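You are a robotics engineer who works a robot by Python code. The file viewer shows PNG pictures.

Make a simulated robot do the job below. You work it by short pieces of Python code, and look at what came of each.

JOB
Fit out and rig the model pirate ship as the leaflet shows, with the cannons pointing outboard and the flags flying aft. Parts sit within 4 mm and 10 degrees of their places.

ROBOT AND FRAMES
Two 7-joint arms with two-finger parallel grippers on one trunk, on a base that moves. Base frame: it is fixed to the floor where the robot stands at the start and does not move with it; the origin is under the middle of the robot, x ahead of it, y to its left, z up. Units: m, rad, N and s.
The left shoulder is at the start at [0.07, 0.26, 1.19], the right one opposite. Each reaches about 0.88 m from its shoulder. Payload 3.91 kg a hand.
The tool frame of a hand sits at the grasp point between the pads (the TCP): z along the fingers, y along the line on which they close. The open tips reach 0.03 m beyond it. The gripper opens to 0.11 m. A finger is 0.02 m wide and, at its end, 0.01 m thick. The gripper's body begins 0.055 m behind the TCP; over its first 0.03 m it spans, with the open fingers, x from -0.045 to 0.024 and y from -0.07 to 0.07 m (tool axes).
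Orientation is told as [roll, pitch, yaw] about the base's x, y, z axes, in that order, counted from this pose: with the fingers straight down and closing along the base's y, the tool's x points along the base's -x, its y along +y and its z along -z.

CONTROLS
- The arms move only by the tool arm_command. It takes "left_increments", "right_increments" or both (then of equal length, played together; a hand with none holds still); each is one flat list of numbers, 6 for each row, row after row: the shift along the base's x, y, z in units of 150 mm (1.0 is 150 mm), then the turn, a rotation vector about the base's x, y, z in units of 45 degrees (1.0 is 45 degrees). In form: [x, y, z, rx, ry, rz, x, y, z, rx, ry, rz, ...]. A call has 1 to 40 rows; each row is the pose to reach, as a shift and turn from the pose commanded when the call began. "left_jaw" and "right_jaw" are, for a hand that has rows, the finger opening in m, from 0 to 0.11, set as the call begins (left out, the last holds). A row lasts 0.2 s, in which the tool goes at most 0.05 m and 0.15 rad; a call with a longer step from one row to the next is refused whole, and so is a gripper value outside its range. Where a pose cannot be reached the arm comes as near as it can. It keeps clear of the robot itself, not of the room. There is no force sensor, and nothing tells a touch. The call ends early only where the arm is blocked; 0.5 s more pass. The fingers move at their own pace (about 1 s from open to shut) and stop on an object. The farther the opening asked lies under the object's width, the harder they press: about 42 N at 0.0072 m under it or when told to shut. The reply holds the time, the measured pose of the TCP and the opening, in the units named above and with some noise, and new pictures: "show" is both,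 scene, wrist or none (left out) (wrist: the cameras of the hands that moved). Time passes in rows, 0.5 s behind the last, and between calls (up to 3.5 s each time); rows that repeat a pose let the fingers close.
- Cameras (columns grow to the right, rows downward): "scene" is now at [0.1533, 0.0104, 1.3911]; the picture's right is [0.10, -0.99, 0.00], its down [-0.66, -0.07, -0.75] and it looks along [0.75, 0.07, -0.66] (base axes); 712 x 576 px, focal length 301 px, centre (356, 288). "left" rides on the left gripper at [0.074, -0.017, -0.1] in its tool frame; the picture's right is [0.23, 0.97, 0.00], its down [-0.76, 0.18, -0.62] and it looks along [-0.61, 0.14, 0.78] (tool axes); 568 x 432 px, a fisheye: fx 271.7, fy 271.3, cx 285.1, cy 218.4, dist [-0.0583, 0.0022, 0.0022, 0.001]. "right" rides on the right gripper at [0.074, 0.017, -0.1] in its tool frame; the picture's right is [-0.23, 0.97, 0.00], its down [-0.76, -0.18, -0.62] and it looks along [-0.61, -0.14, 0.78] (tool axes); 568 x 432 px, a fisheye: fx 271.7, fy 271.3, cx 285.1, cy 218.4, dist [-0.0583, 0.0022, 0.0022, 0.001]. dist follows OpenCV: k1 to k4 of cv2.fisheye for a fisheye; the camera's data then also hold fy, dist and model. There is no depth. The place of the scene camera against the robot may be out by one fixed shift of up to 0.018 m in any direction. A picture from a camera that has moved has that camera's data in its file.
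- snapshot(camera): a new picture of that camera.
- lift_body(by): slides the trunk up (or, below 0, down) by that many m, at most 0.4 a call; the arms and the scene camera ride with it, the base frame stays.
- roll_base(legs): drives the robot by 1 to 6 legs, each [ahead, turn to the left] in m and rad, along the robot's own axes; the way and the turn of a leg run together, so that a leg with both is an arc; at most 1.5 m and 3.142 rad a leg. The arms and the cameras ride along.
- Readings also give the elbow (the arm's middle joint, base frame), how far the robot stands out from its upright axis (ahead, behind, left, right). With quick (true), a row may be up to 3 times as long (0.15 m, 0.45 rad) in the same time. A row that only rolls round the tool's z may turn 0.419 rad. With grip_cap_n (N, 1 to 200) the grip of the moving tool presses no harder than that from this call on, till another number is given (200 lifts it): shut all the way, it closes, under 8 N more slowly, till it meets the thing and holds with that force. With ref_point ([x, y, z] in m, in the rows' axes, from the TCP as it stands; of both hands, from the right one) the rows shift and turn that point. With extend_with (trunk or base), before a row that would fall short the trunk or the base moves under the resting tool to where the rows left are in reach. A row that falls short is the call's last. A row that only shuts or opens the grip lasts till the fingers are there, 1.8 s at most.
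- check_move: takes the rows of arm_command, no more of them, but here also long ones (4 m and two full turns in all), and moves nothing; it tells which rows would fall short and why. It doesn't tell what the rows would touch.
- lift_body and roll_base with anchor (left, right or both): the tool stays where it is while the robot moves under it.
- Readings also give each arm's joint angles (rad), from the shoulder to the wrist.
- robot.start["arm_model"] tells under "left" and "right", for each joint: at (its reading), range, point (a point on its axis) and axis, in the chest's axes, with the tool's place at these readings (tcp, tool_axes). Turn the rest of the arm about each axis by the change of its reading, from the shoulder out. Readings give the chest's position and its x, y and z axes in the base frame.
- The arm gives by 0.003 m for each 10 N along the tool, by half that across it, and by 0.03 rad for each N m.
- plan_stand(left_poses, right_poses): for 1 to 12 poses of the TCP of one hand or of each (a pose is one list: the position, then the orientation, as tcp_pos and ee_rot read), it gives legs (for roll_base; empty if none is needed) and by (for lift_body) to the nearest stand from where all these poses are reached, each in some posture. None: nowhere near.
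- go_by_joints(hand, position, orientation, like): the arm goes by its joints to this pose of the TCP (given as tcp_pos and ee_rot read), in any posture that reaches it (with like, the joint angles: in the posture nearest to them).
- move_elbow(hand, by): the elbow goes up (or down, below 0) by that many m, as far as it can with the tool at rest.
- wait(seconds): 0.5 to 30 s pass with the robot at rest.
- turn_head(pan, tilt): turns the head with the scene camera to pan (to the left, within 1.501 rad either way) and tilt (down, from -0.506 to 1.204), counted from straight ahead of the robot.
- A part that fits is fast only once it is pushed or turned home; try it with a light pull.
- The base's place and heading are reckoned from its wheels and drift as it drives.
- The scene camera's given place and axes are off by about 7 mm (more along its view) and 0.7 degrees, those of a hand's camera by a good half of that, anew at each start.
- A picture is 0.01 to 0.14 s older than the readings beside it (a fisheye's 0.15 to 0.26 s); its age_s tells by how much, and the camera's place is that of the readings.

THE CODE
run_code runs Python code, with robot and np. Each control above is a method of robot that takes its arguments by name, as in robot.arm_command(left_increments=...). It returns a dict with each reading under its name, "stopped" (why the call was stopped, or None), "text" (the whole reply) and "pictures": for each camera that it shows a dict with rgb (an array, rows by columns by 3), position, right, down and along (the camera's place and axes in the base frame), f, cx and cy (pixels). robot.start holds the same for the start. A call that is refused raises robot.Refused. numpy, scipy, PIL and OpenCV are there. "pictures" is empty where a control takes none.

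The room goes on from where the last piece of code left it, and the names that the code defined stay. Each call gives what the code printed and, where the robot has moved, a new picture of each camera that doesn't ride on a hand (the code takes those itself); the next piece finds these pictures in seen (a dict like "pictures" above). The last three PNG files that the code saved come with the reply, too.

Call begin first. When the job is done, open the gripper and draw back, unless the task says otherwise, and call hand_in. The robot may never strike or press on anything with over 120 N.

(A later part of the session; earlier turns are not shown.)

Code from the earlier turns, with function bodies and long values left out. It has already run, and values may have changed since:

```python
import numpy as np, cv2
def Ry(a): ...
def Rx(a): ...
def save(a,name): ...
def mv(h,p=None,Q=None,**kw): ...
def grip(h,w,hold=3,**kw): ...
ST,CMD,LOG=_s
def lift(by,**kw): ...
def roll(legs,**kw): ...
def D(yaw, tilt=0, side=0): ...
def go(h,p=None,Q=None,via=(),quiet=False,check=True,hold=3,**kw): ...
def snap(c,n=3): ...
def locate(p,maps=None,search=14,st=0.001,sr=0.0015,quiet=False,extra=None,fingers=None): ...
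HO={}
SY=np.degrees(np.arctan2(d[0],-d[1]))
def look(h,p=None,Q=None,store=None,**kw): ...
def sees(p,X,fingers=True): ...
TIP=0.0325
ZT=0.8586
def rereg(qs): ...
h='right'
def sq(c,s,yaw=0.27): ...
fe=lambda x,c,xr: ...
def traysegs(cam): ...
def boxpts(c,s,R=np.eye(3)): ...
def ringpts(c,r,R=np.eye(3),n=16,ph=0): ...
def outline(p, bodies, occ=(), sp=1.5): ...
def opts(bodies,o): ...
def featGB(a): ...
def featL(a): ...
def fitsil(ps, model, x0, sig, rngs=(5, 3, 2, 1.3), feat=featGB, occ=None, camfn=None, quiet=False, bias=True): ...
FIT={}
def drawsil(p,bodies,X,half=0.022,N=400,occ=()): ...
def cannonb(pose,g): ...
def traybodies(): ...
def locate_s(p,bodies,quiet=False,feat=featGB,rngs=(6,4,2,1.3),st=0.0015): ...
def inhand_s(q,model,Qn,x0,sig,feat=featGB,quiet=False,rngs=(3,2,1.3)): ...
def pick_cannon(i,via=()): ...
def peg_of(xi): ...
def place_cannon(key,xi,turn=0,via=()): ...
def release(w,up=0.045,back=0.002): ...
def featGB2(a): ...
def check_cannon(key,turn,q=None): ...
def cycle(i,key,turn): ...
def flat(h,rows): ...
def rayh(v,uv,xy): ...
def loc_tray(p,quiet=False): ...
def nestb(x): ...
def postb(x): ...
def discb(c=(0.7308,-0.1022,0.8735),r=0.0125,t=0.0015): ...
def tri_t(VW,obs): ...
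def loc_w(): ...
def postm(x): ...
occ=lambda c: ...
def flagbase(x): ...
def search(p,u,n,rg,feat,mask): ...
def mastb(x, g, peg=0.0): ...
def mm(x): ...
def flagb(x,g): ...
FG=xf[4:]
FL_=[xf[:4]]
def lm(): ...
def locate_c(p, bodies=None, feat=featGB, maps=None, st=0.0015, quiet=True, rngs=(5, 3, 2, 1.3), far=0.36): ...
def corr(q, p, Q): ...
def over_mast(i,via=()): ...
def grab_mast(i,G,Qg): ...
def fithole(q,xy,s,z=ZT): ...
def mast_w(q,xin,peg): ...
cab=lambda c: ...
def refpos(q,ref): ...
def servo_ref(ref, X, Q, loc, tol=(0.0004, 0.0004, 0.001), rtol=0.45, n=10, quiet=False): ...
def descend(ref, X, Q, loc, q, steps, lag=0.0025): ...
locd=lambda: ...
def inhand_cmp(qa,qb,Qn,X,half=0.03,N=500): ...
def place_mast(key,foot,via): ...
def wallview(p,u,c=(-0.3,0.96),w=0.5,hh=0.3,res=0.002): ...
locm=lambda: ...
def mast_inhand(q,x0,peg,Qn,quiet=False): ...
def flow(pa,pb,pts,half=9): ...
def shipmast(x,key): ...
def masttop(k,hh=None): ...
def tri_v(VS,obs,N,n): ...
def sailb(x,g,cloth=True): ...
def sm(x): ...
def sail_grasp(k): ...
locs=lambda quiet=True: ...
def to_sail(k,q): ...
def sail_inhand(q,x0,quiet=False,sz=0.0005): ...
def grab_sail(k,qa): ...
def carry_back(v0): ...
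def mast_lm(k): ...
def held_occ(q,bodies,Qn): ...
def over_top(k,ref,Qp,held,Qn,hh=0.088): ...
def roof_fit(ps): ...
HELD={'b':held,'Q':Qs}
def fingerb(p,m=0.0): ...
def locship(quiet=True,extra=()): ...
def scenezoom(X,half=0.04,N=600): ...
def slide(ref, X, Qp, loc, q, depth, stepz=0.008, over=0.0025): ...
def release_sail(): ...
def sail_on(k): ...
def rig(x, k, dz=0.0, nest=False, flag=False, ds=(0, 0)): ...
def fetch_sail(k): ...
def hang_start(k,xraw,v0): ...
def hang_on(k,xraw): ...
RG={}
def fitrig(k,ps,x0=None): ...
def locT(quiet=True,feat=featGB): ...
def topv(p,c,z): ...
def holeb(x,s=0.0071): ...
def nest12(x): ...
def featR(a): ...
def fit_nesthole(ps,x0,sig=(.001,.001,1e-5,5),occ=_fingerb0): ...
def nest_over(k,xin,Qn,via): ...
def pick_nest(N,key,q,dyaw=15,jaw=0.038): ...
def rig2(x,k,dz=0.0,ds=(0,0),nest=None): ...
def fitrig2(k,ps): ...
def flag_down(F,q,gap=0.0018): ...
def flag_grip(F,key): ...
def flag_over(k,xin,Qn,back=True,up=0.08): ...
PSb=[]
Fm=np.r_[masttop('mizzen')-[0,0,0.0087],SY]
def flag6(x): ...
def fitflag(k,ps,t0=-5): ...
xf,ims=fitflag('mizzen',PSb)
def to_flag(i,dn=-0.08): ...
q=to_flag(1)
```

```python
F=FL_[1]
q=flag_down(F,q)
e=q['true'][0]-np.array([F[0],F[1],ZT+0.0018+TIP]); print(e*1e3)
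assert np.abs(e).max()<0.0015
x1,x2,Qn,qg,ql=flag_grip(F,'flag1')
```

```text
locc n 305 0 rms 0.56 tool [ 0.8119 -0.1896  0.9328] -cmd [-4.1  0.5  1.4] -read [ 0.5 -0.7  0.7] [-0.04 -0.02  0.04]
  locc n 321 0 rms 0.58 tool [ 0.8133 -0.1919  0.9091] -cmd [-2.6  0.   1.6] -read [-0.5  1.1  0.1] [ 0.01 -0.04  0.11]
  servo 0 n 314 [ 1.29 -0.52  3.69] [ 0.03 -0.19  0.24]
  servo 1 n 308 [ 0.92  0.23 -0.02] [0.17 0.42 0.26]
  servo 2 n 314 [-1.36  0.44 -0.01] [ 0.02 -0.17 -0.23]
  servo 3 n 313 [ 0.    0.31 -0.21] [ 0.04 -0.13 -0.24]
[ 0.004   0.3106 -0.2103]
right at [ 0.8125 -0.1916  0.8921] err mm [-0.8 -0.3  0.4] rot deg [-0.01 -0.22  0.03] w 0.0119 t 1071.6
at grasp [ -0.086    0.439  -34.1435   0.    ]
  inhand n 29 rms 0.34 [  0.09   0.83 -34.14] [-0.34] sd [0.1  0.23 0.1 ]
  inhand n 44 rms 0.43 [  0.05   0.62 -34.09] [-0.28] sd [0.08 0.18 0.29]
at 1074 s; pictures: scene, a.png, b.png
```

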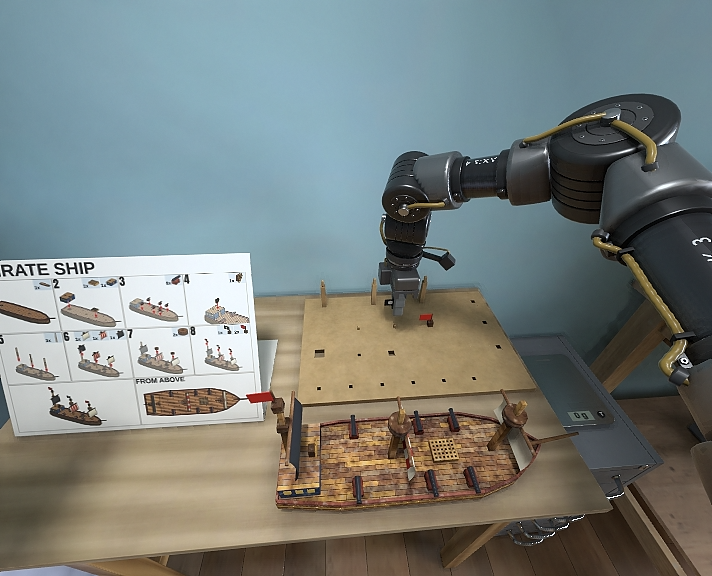

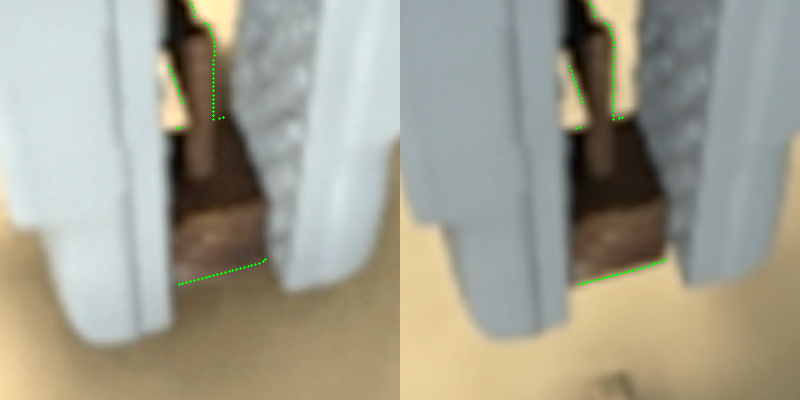

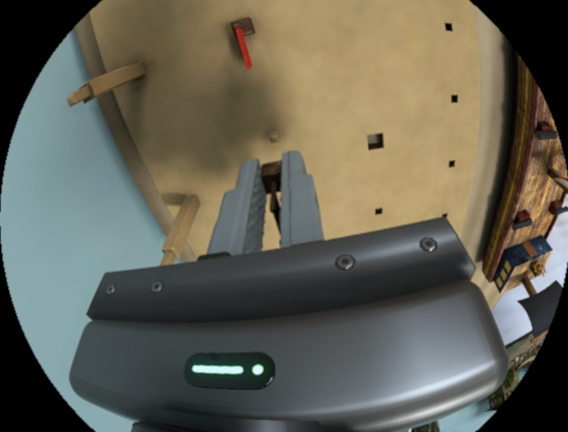

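```python
xin=np.r_[0.00003,0.0006,-0.0341,-0.3]
q,ref,Qp,X=flag_over('main',xin,Qn)
print((refpos(q,ref)-X)*1e3)
```

```text
lift None [0.1793, -0.013, 1.2638] [0.3734, 0.3796, 1.2876] [0.7642, 0.021, 1.1821]
roll None [0.1079, -0.048, 0.458] [0.3027, 0.3456, 1.2873] [0.6933, -0.0149, 1.1806]
  loc n 152 / 168 med 0.17 tool [ 0.5947 -0.17    1.1709] -cmd [-5.3 -3.5  0.9] [-0.01  0.06 -0.17] -read [-0.2 -1.7 -0.7]
rereg yaw -0.05 shift at ship [-0.1 -1.6  0. ]
right -> [ 0.5203 -0.1371  1.1048] err [-3.2 -0.   3.2] [-0.17 -0.12  0.25] w 0.0119 q [ 2.15  0.35 -1.93  2.22 -1.13  0.34  2.01]
  loc n 98 / 118 med 0.16 tool [ 0.5157 -0.1357  1.1059] -cmd [-4.6  1.4  1.1] [-0.18 -0.05  0.21] -read [-1.2  0.9  0.7]
  locc n 78 115 rms 0.53 tool [ 0.5188 -0.1384  1.0956] -cmd [-6.   0.1  1.9] -read [-0.7  0.6 -0.8] [-0.06 -0.05 -0.03]
  sil n 197 rms 0.87 [ 1.1088 -0.2434  0.    ] sd [32.38 35.59  0.1 ]
lean was [ 1.0809 -0.185 ] now [ 1.1088 -0.2434]
[-1.3168 -1.0808 40.8216]
at 1084 s; pictures: scene, b.png
```

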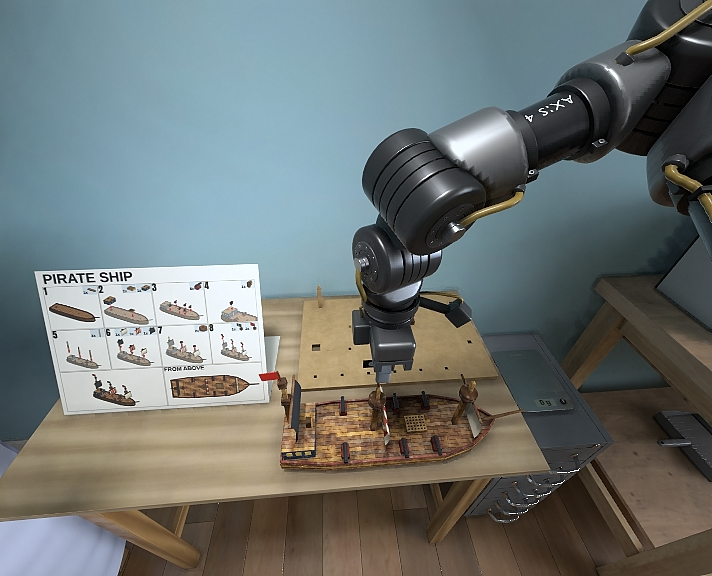

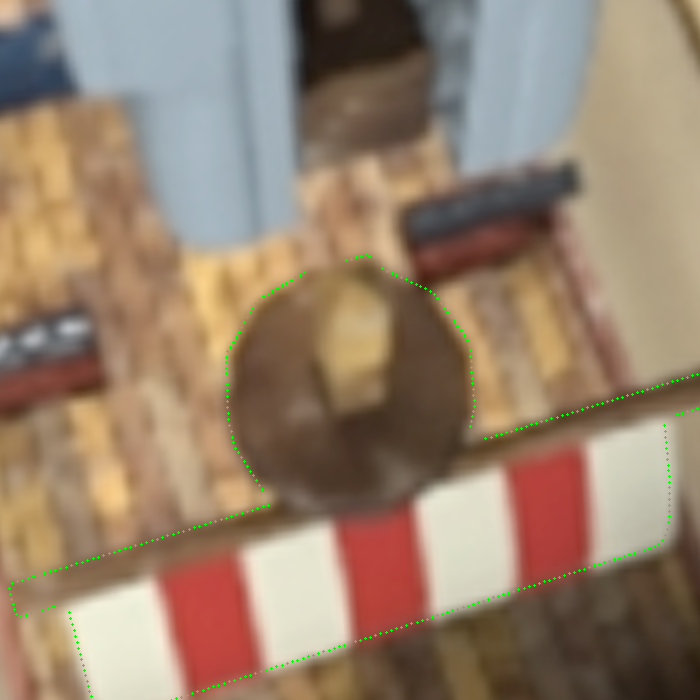

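```python
def flag_on(k,q,ref,Qp):
    X=masttop(k)+[0,0.0005,0]
    go(h,*corr(q,X-Qp@ref+[0,0,0.008],Qp),step=0.012,quiet=True)
    q0=servo_ref(ref,X+[0,0,0.004],Qp,locship,tol=(.0005,.0006,.001))
    print((refpos(q0,ref)-X)*1e3)
    q,lg=descend(ref,X,Qp,locship,q0,[.005,.003,.0025])
    print(lg); x=RG[k]
    save(inhand_cmp(q0,q,Qn,(0,0,-0.034),half=0.025),'a')
    save(drawsil(q,rig2(x[:6],k,x[6],ds=x[7:9]),X-[0,0,0.02],0.04,700),'b')
    return q0,q,lg,X
q0,q,lg,X=flag_on('main',q,ref,Qp)
```

```text
servo 0 n 197 [ 0.28 -0.27  3.62] [-0.09 -0.2   0.24]
  servo 1 n 234 [-0.22 -0.88 -0.38] [-0.1  -0.23  0.25]
  servo 2 n 229 [ 0.06  0.28 -0.47] [-0.12 -0.23  0.23]
[0.0579 0.2768 3.5269]
  down 5.0 n 225 true [ 0.22  0.89 -1.85] [-0.17 -0.23  0.23] lag -0.4
  down 8.0 n 227 true [-0.65 -0.04 -4.4 ] [-0.1  -0.27  0.24] lag 0.1
  down 10.5 n 223 true [-0.66  0.27 -6.97] [-0.11 -0.23  0.23] lag 0.0
1.0777035830411563e-06
at 1091 s; pictures: scene, a.png, b.png
```

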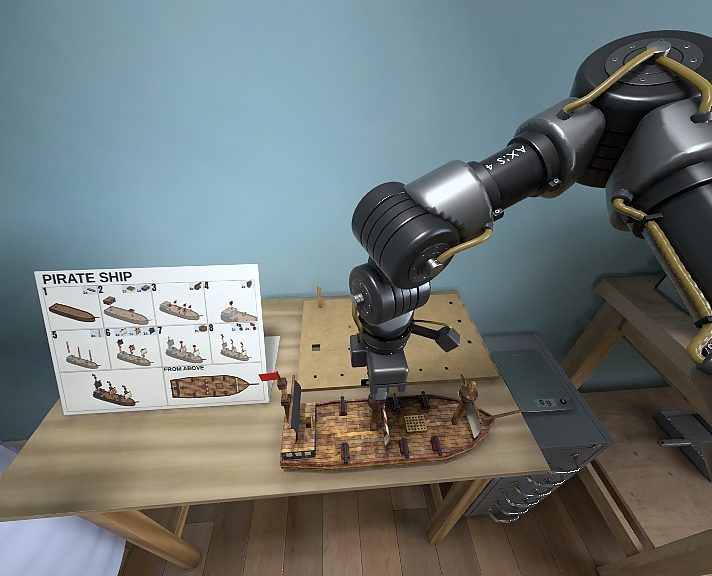

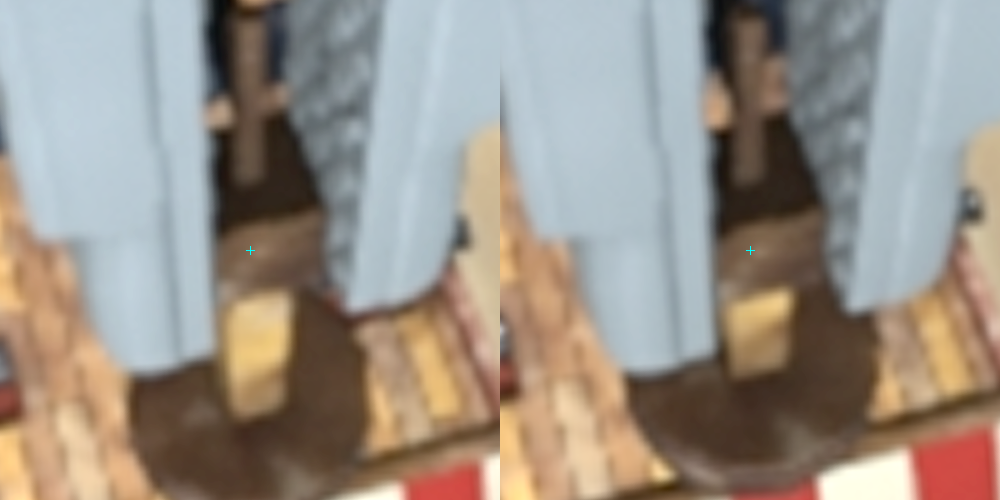

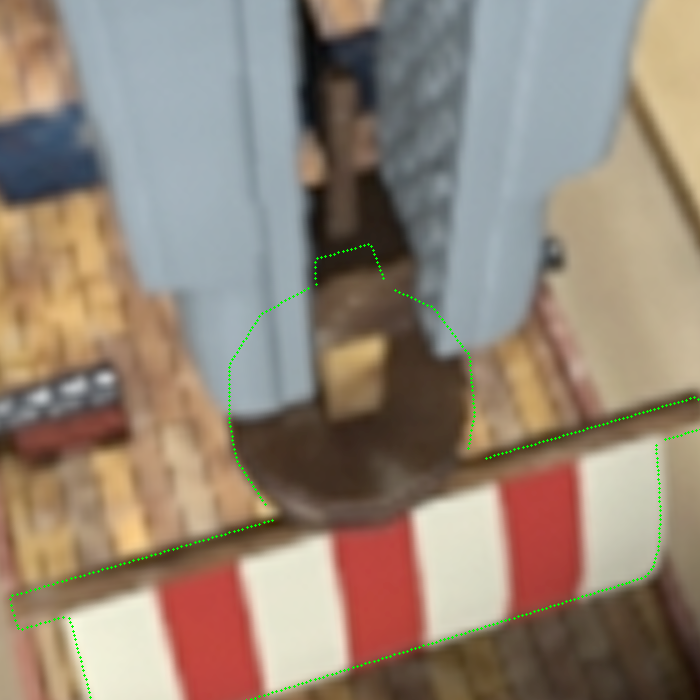

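```python
X2=np.r_[HO['main'][:2]+[0,-0.0008],X[2]]
q,lg,dep=slide(ref,X2,Qp,locship,q,0.011,over=0.0025)
print(lg,dep)
save(inhand_cmp(q0,q,Qn,(0,0,-0.034),half=0.025),'b')
assert 0.0078<dep<0.0105
release(0.036,up=0.085,back=0.0028)
HELD['b']=[]
grip(h,0.08,hold=2,quiet=True)
PSc=[locate(snap(h,3))]
look(h,(0.61,-0.13,1.11),D(185,30),PSc,via=[(np.array([0.58,-0.14,1.14]),D(150,15))])
look(h,(0.61,-0.19,1.10),D(165,35),PSc)
xf,ims=fitflag('main',PSc)
save(np.hstack(ims),'a')
```

```text
to -9.0 n 221 true [ 0.7  -0.4  -8.91] [-0.16  0.18  0.16] lag 0.1
  to -11.2 n 221 true [-0.22 -0.07 -9.1 ] [-0.16  0.12  0.15] lag 2.1
  to -13.4 n 224 true [  0.28  -0.08 -11.06] [-0.1   0.09  0.16] lag 2.3
  to -15.6 n 247 true [ -0.05   0.79 -11.94] [-0.12  0.07  0.14] lag 3.7
0.00366220111833937 0.011937798881660466
Traceback (most recent call last):
  File "code144", line 5, in <module>
    assert 0.0078<dep<0.0105
           ^^^^^^^^^^^^^^^^^
AssertionError
at 1095 s; pictures: scene, b.png
```

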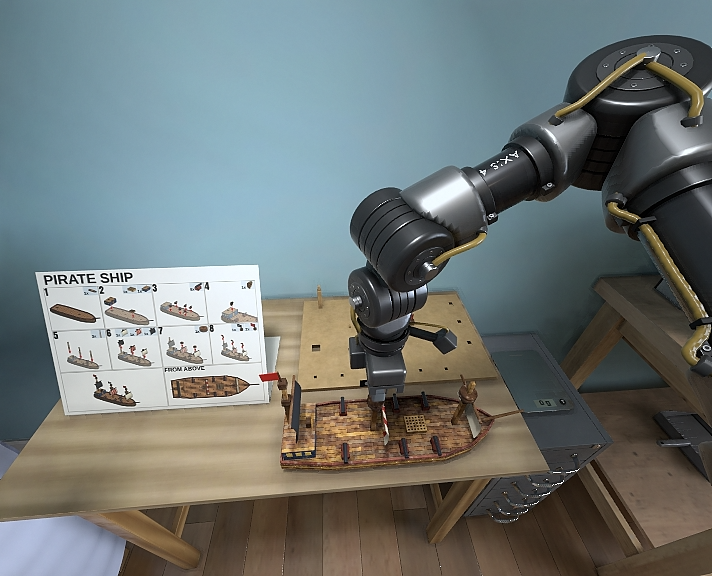

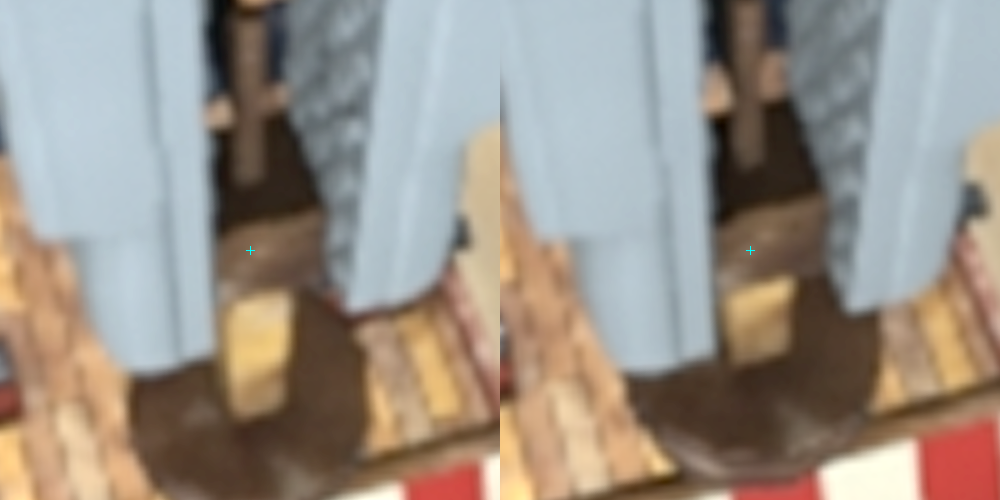

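```python
release(0.036,up=0.088,back=0.0025)
HELD['b']=[]
grip(h,0.08,hold=2,quiet=True)
PSc=[locate(snap(h,3))]
look(h,(0.61,-0.13,1.11),D(185,30),PSc,via=[(np.array([0.58,-0.14,1.14]),D(150,15))])
look(h,(0.61,-0.19,1.10),D(165,35),PSc)
xf,ims=fitflag('main',PSc)
xf2,ims2=fitflag('mizzen',PSc)
save(np.vstack([np.hstack(ims),np.hstack(ims2)]),'a')
```

```text
loc n 134 / 163 med 0.18 tool [ 0.5214 -0.1327  1.1298] -cmd [-5.   2.2  1. ] [-0.05  0.16  0.1 ] -read [ 0.2 -0.3 -0.4]
  loc n 213 / 235 med 0.17 tool [ 0.605  -0.1314  1.1103] -cmd [-5.  -1.4  0.3] [ 0.32 -0.16 -0.08] -read [-0.3 -0.2 -0.5]
  loc n 171 / 183 med 0.11 tool [ 0.6072 -0.1911  1.0986] -cmd [-2.8 -1.1 -1.4] [0.12 0.19 0.15] -read [1.  0.9 0.1]
main 3 rms 0.74 base off socket axis [-0.28 -3.22] depth 8.3 yaw,tilt [ 0.5 -6.2  0.1]
mizzen 2 rms 0.41 base off socket axis [-0.18 -2.76] depth 8.3 yaw,tilt [ 2.6 -6.   1.4]
at 1107 s; pictures: scene, a.png
```

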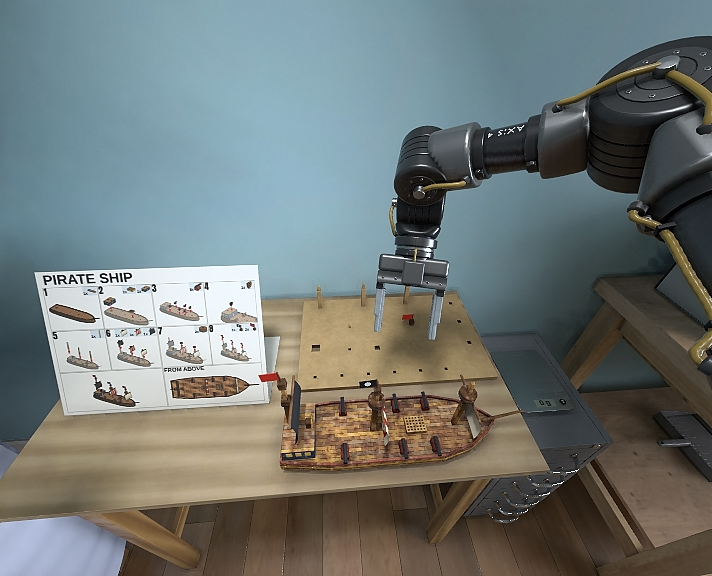

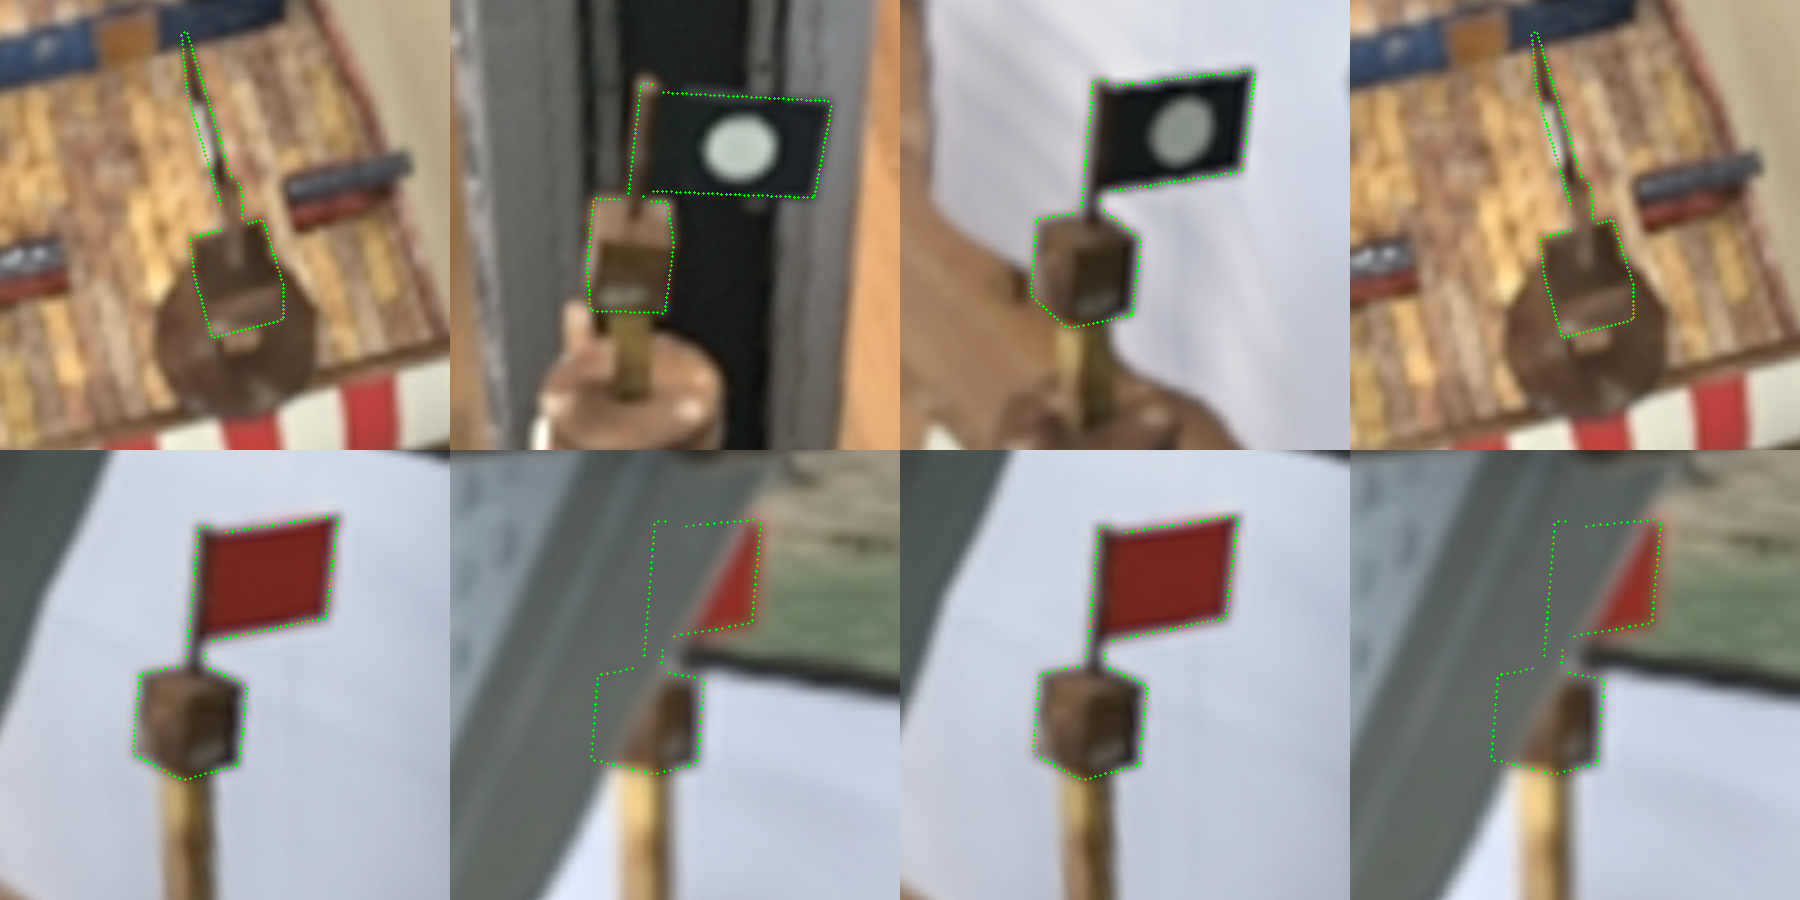

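```python
q=to_flag(2)
```

```text
lift None [0.1059, -0.0501, 1.1865] [0.3021, 0.3448, 1.2094] [0.6986, -0.089, 1.0829]
roll None [0.1787, -0.0147, 0.463] [0.3713, 0.3784, 1.2096] [0.7683, -0.0562, 1.0835]
  loc n 150 / 165 med 0.14 tool [ 0.6912 -0.1673  1.0354] -cmd [ 1.2  2.7 -4.6] [ 0.02 -0.1  -0.14] -read [-0.   2.  -0.2]
  loc n 127 / 144 med 0.11 tool [ 0.7012 -0.2059  0.9985] -cmd [ 1.2  4.1 -1.5] [ 0.05 -0.01 -0.23] -read [-0.1  2.5 -0.1]
rereg yaw 0.05 shift at ship [-0.2  2.1 -0. ]
right -> [ 0.8126 -0.2761  0.965 ] err [ 0.8  0.4 -0.8] [ 0.29  0.17 -0.17] w 0.0298 q [ 1.96  0.54 -2.21  1.43 -1.18  0.39  1.04]
  locc n 194 6 rms 0.56 tool [ 0.8126 -0.2753  0.9634] -cmd [ 0.   0.8 -1.6] -read [-0.9 -0.4  1.3] [-0.06 -0.13  0.07]
at 1119 s; pictures: scene, a.png
```

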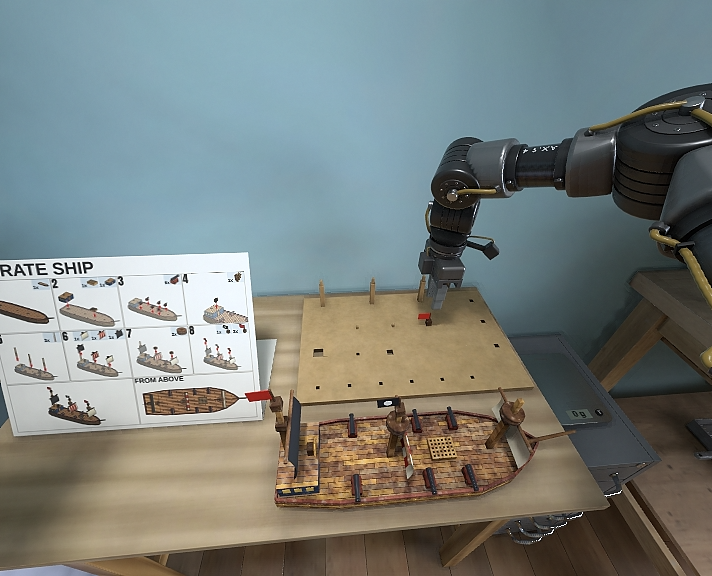

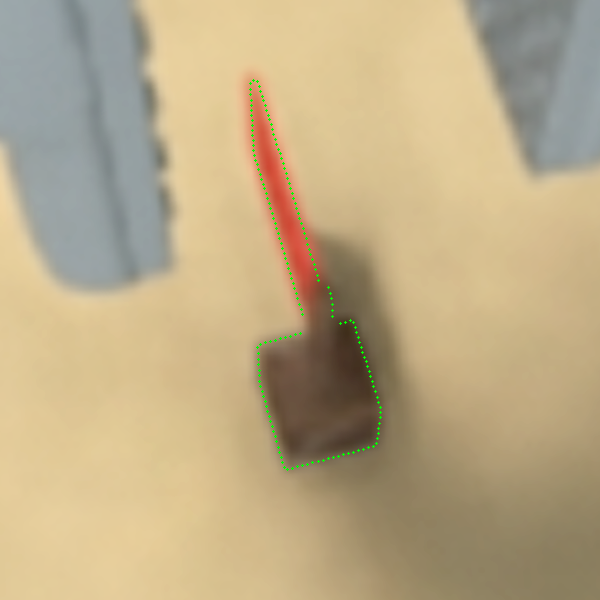

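```python
F=FL_[2]
q=flag_down(F,q)
e=q['true'][0]-np.array([F[0],F[1],ZT+0.0018+TIP]); print(e*1e3)
assert np.abs(e).max()<0.0015
x1,x2,Qn,qg,ql=flag_grip(F,'flag2')
```

```text
locc n 184 0 rms 0.52 tool [ 0.8121 -0.2752  0.9339] -cmd [-0.5  1.7 -0.7] -read [-0.1  0.  -0.2] [-0.05 -0.05  0.09]
  locc n 200 0 rms 0.53 tool [ 0.8136 -0.2749  0.9085] -cmd [ 0.5  2.9 -1.1] -read [ 0.8 -0.   1.1] [-0.07 -0.02  0.04]
  servo 0 n 167 [-0.8  -1.56  3.65] [ 0.2   0.22 -0.44]
  servo 1 n 153 [-0.39  0.45 -0.15] [-0.25 -0.2   0.05]
[-0.3865  0.4527 -0.1502]
right at [ 0.8144 -0.2776  0.8938] err mm [ 1.5 -0.2 -0.5] rot deg [ 0.01 -0.05 -0.26] w 0.0116 t 1126.8
at grasp [ -0.685    0.4779 -34.979    0.    ]
  inhand n 33 rms 0.33 [  0.25   0.85 -34.97] [0.05] sd [0.1  0.18 0.1 ]
  inhand n 43 rms 0.36 [  0.24   0.69 -34.91] [0.22] sd [0.08 0.18 0.29]
at 1130 s; pictures: scene, a.png, b.png
```

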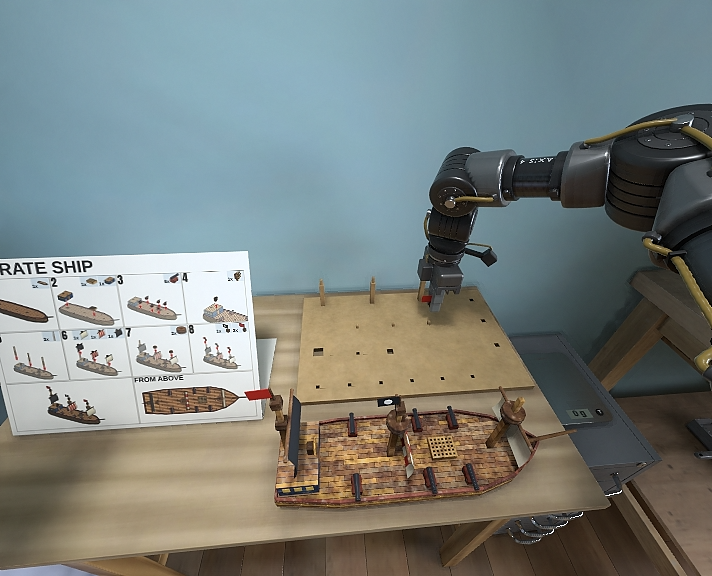

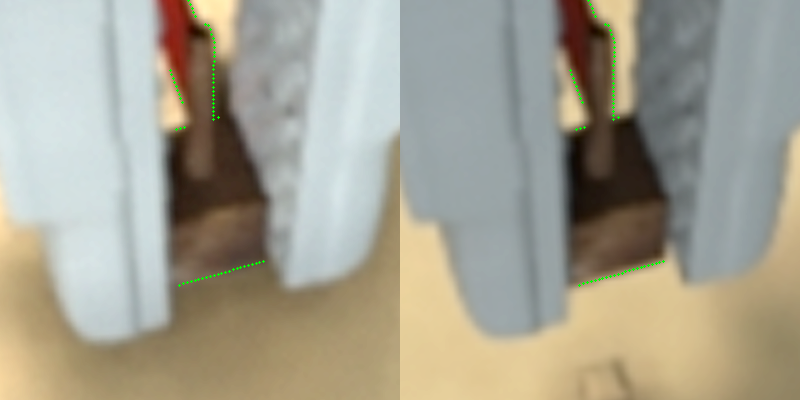

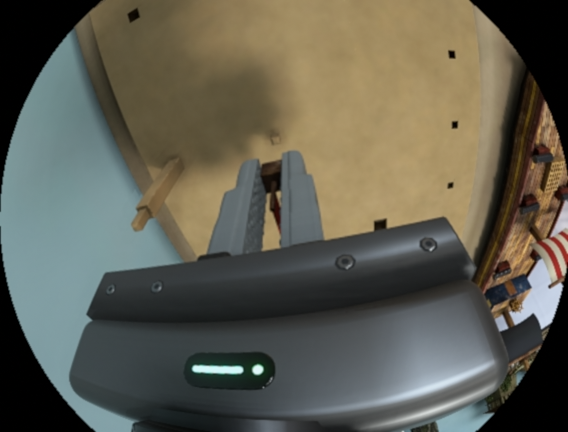

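```python
xin=np.r_[0.00008,0.00045,-0.0344,0.1]
q,ref,Qp,X=flag_over('fore',xin,Qn,up=0.095)
print((refpos(q,ref)-X)*1e3)
```

```text
lift None [0.1774, -0.0144, 1.2802] [0.3729, 0.3795, 1.3048] [0.7883, -0.0664, 1.1919]
roll None [0.1109, -0.0462, 0.454] [0.306, 0.3445, 1.3047] [0.7177, -0.1003, 1.1911]
  loc n 53 / 59 med 0.17 tool [ 0.5985 -0.328   1.1689] -cmd [-1.5 -1.2 -1.1] [ 0.06 -0.14 -0.21] -read [ 1.8  0.1 -0.5]
rereg yaw 0.08 shift at ship [1.4 0.  0. ]
right -> [ 0.5213 -0.2973  1.1053] err [-0.7  1.4  2.7] [ 0.06 -0.11 -0.26] w 0.0116 q [ 2.25  0.78 -2.14  2.41 -1.18  0.26  1.72]
  loc n 45 / 58 med 0.19 tool [ 0.5173 -0.2972  1.1064] -cmd [-4.   0.1  1.1] [ 0.15 -0.15 -0.34] -read [-1.  -1.8 -1.3]
  locc n 46 59 rms 0.56 tool [ 0.5216 -0.2981  1.0957] -cmd [-3.8 -0.7  1.5] -read [-1.4 -1.7 -0.5] [-0.02 -0.04 -0.05]
  sil n 198 rms 0.81 [ 1.0134 -0.1938  0.    ] sd [32.92 38.77  0.1 ]
lean was [ 1.3095 -0.1098] now [ 1.0134 -0.1938]
[ 0.3442 -0.7342 40.4265]
at 1139 s; pictures: scene, b.png
```

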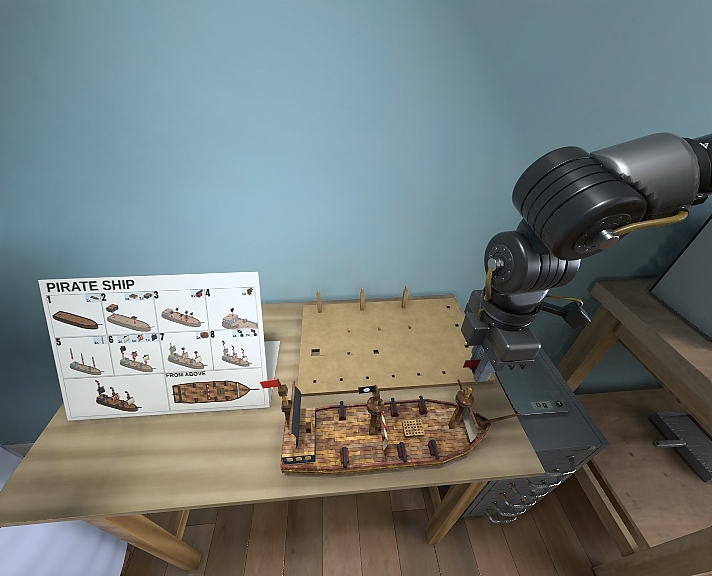

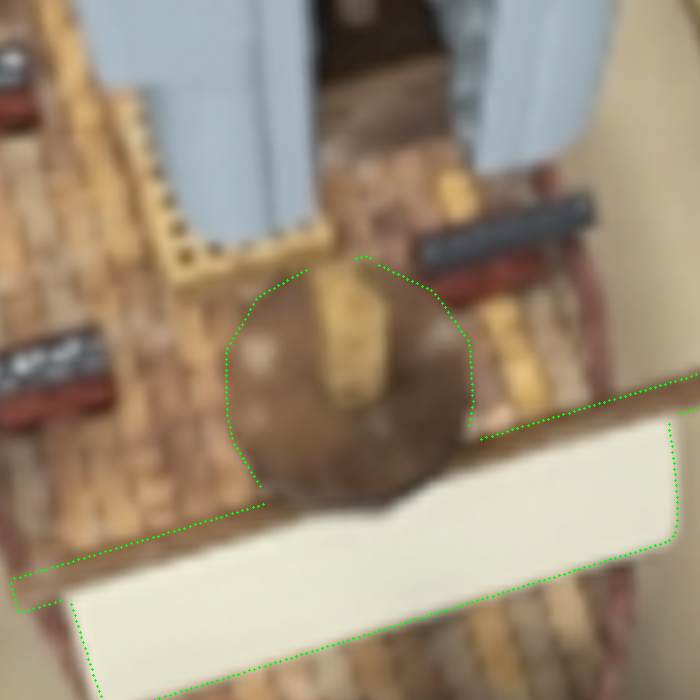

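```python
q0,q,lg,X=flag_on('fore',q,ref,Qp)
```

```text
servo 0 n 108 [ 0.23 -1.24  3.34] [ 0.06 -0.26  0.14]
  servo 1 n 103 [ 0.41 -0.78  0.3 ] [ 0.12 -0.17  0.13]
  servo 2 n 104 [-0.26 -0.41 -1.08] [ 0.05 -0.2   0.13]
  servo 3 n 106 [-0.11  0.75 -0.2 ] [ 0.05 -0.21  0.13]
  servo 4 n 102 [-0.99 -0.34 -0.08] [-0.16  0.04  0.14]
  servo 5 n 103 [-0.62  0.01  0.36] [-0.17  0.05  0.11]
  servo 6 n 103 [-0.56  0.04  0.27] [-0.15  0.05  0.11]
[-0.5633  0.0363  4.2666]
  down 5.0 n 105 true [ 0.84  0.42 -0.07] [-0.13  0.11  0.13] lag 0.7
  down 8.0 n 100 true [ 0.01 -0.2  -2.85] [-0.23  0.13  0.12] lag 0.9
  down 10.5 n 105 true [ 0.19 -1.32 -5.82] [-0.13  0.05  0.13] lag 0.4
0.0004117620852930326
at 1150 s; pictures: scene, a.png, b.png
```

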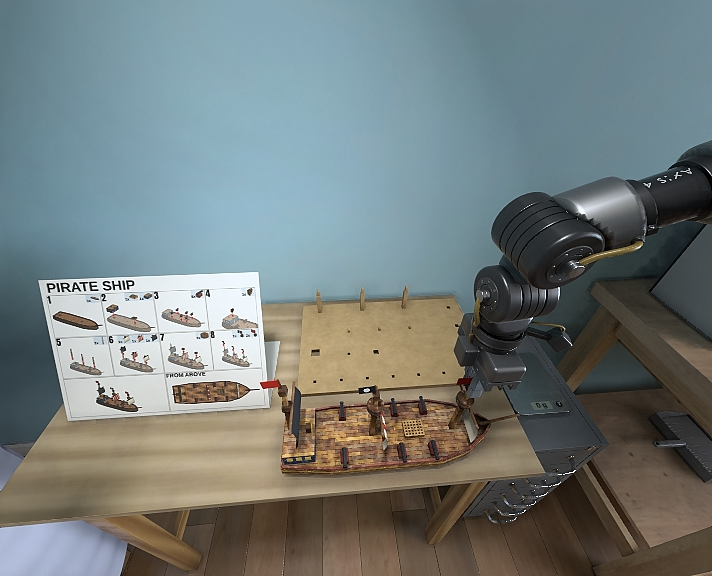

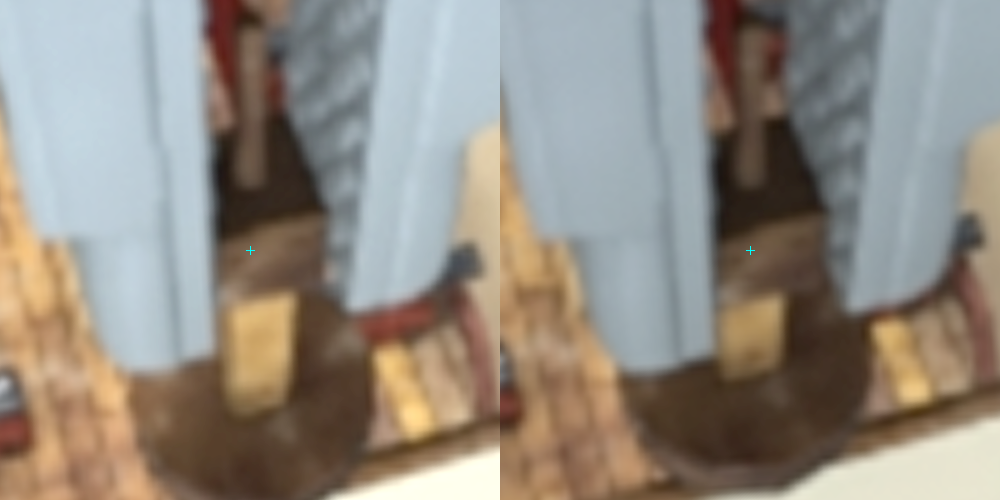

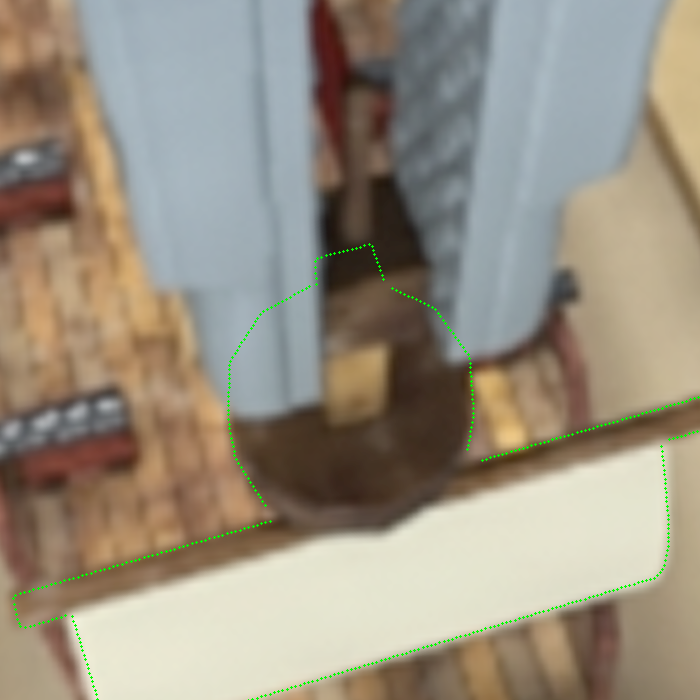

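```python
mv(h,CMD[h][0]+[0,0.0028,0],step=0.002,hold=3,quiet=True); q=locship(); print((refpos(q,ref)-X)*1e3)
X2=np.r_[HO['fore'][:2]+[0,-0.0008],X[2]]
q,lg,dep=slide(ref,X2,Qp,locship,q,0.011,over=0.0019)
print(lg,dep)
save(inhand_cmp(q0,q,Qn,(0,0,-0.034),half=0.025),'b')
```

```text
[-0.4015  2.2813 -5.3978]
  to -9.0 n 121 true [ 0.48  0.98 -9.03] [-0.17  0.02  0.14] lag -0.0
  to -11.2 n 121 true [ 0.25  0.69 -9.23] [-0.11 -0.04  0.17] lag 2.0
0.001968410646572716 0.009231589353427161
at 1153 s; pictures: scene, b.png
```

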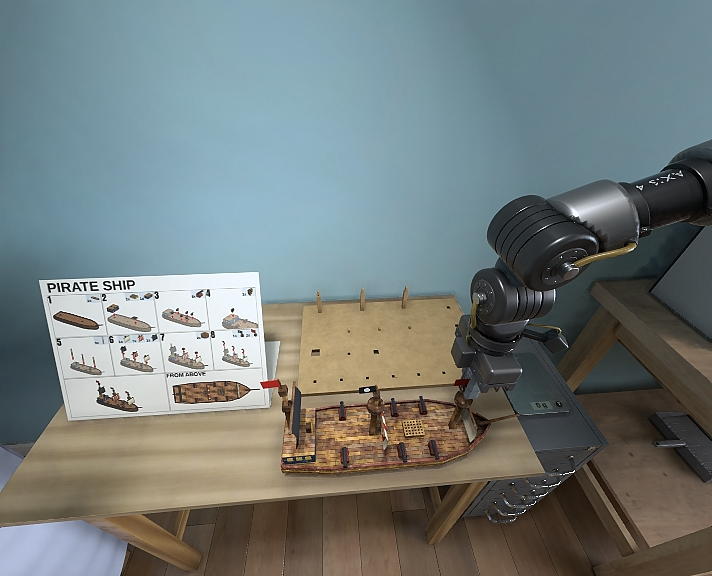

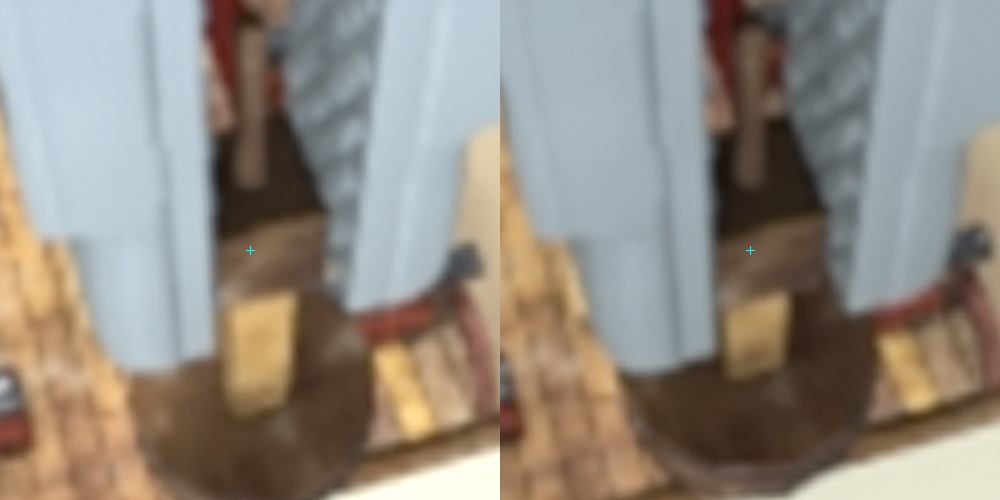

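```python
release(0.036,up=0.088,back=0.0018)
HELD['b']=[]
grip(h,0.09,hold=2,quiet=True)
PSd=[locate(snap(h,3))]
look(h,(0.61,-0.29,1.11),D(172,30),PSd,via=[(np.array([0.58,-0.30,1.14]),D(140,15))])
look(h,(0.61,-0.21,1.11),D(185,33),PSd)
look(h,(0.61,-0.13,1.11),D(185,30),PSd)
look(h,(0.61,-0.01,1.14),D(185,30),PSd,via=[(np.array([0.62,-0.08,1.14]),D(185,30))])
rows=[]
FF={}
for k in ('fore','main','mizzen'):
    FF[k],ims=fitflag(k,PSd); rows.append(np.hstack(ims))
save(np.vstack(rows),'a')
save(PSd[3]['rgb'],'b')
```

```text
loc n 90 / 109 med 0.19 tool [ 0.5238 -0.2944  1.1319] -cmd [-2.1 -2.2 -0.4] [ 0.12 -0.04 -0.06] -read [-1.1 -0.6 -0.3]
  loc n 122 / 132 med 0.13 tool [ 0.6074 -0.2918  1.1099] -cmd [-2.6 -1.8 -0.1] [ 0.1   0.04 -0.4 ] -read [-1.  -0.4 -0.4]
  loc n 175 / 198 med 0.16 tool [ 0.6068 -0.2119  1.112 ] -cmd [-3.2 -1.9  2. ] [-0.14  0.14 -0.14] -read [-1.4  0.3  0.1]
  loc n 219 / 235 med 0.14 tool [ 0.6041 -0.1324  1.1105] -cmd [-5.9 -2.4  0.5] [-0.18  0.43 -0.22] -read [-0.3 -0.4 -1.7]
  loc n 140 / 166 med 0.19 tool [ 0.6074 -0.0131  1.1378] -cmd [-2.6 -3.1 -2.2] [-0.23  0.47 -0.17] -read [-0.4 -1.9 -1.5]
fore 5 rms 0.87 base off socket axis [ 1.78 -3.27] depth 8.6 yaw,tilt [-1.6 -6.6 -4.5]
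main 4 rms 0.75 base off socket axis [-0.54 -3.67] depth 8.5 yaw,tilt [ 1.6 -6.3  0.9]
mizzen 4 rms 0.62 base off socket axis [ 0.33 -3.23] depth 8.1 yaw,tilt [ 2.6 -6.4  1.4]
at 1168 s; pictures: scene, a.png, b.png
```

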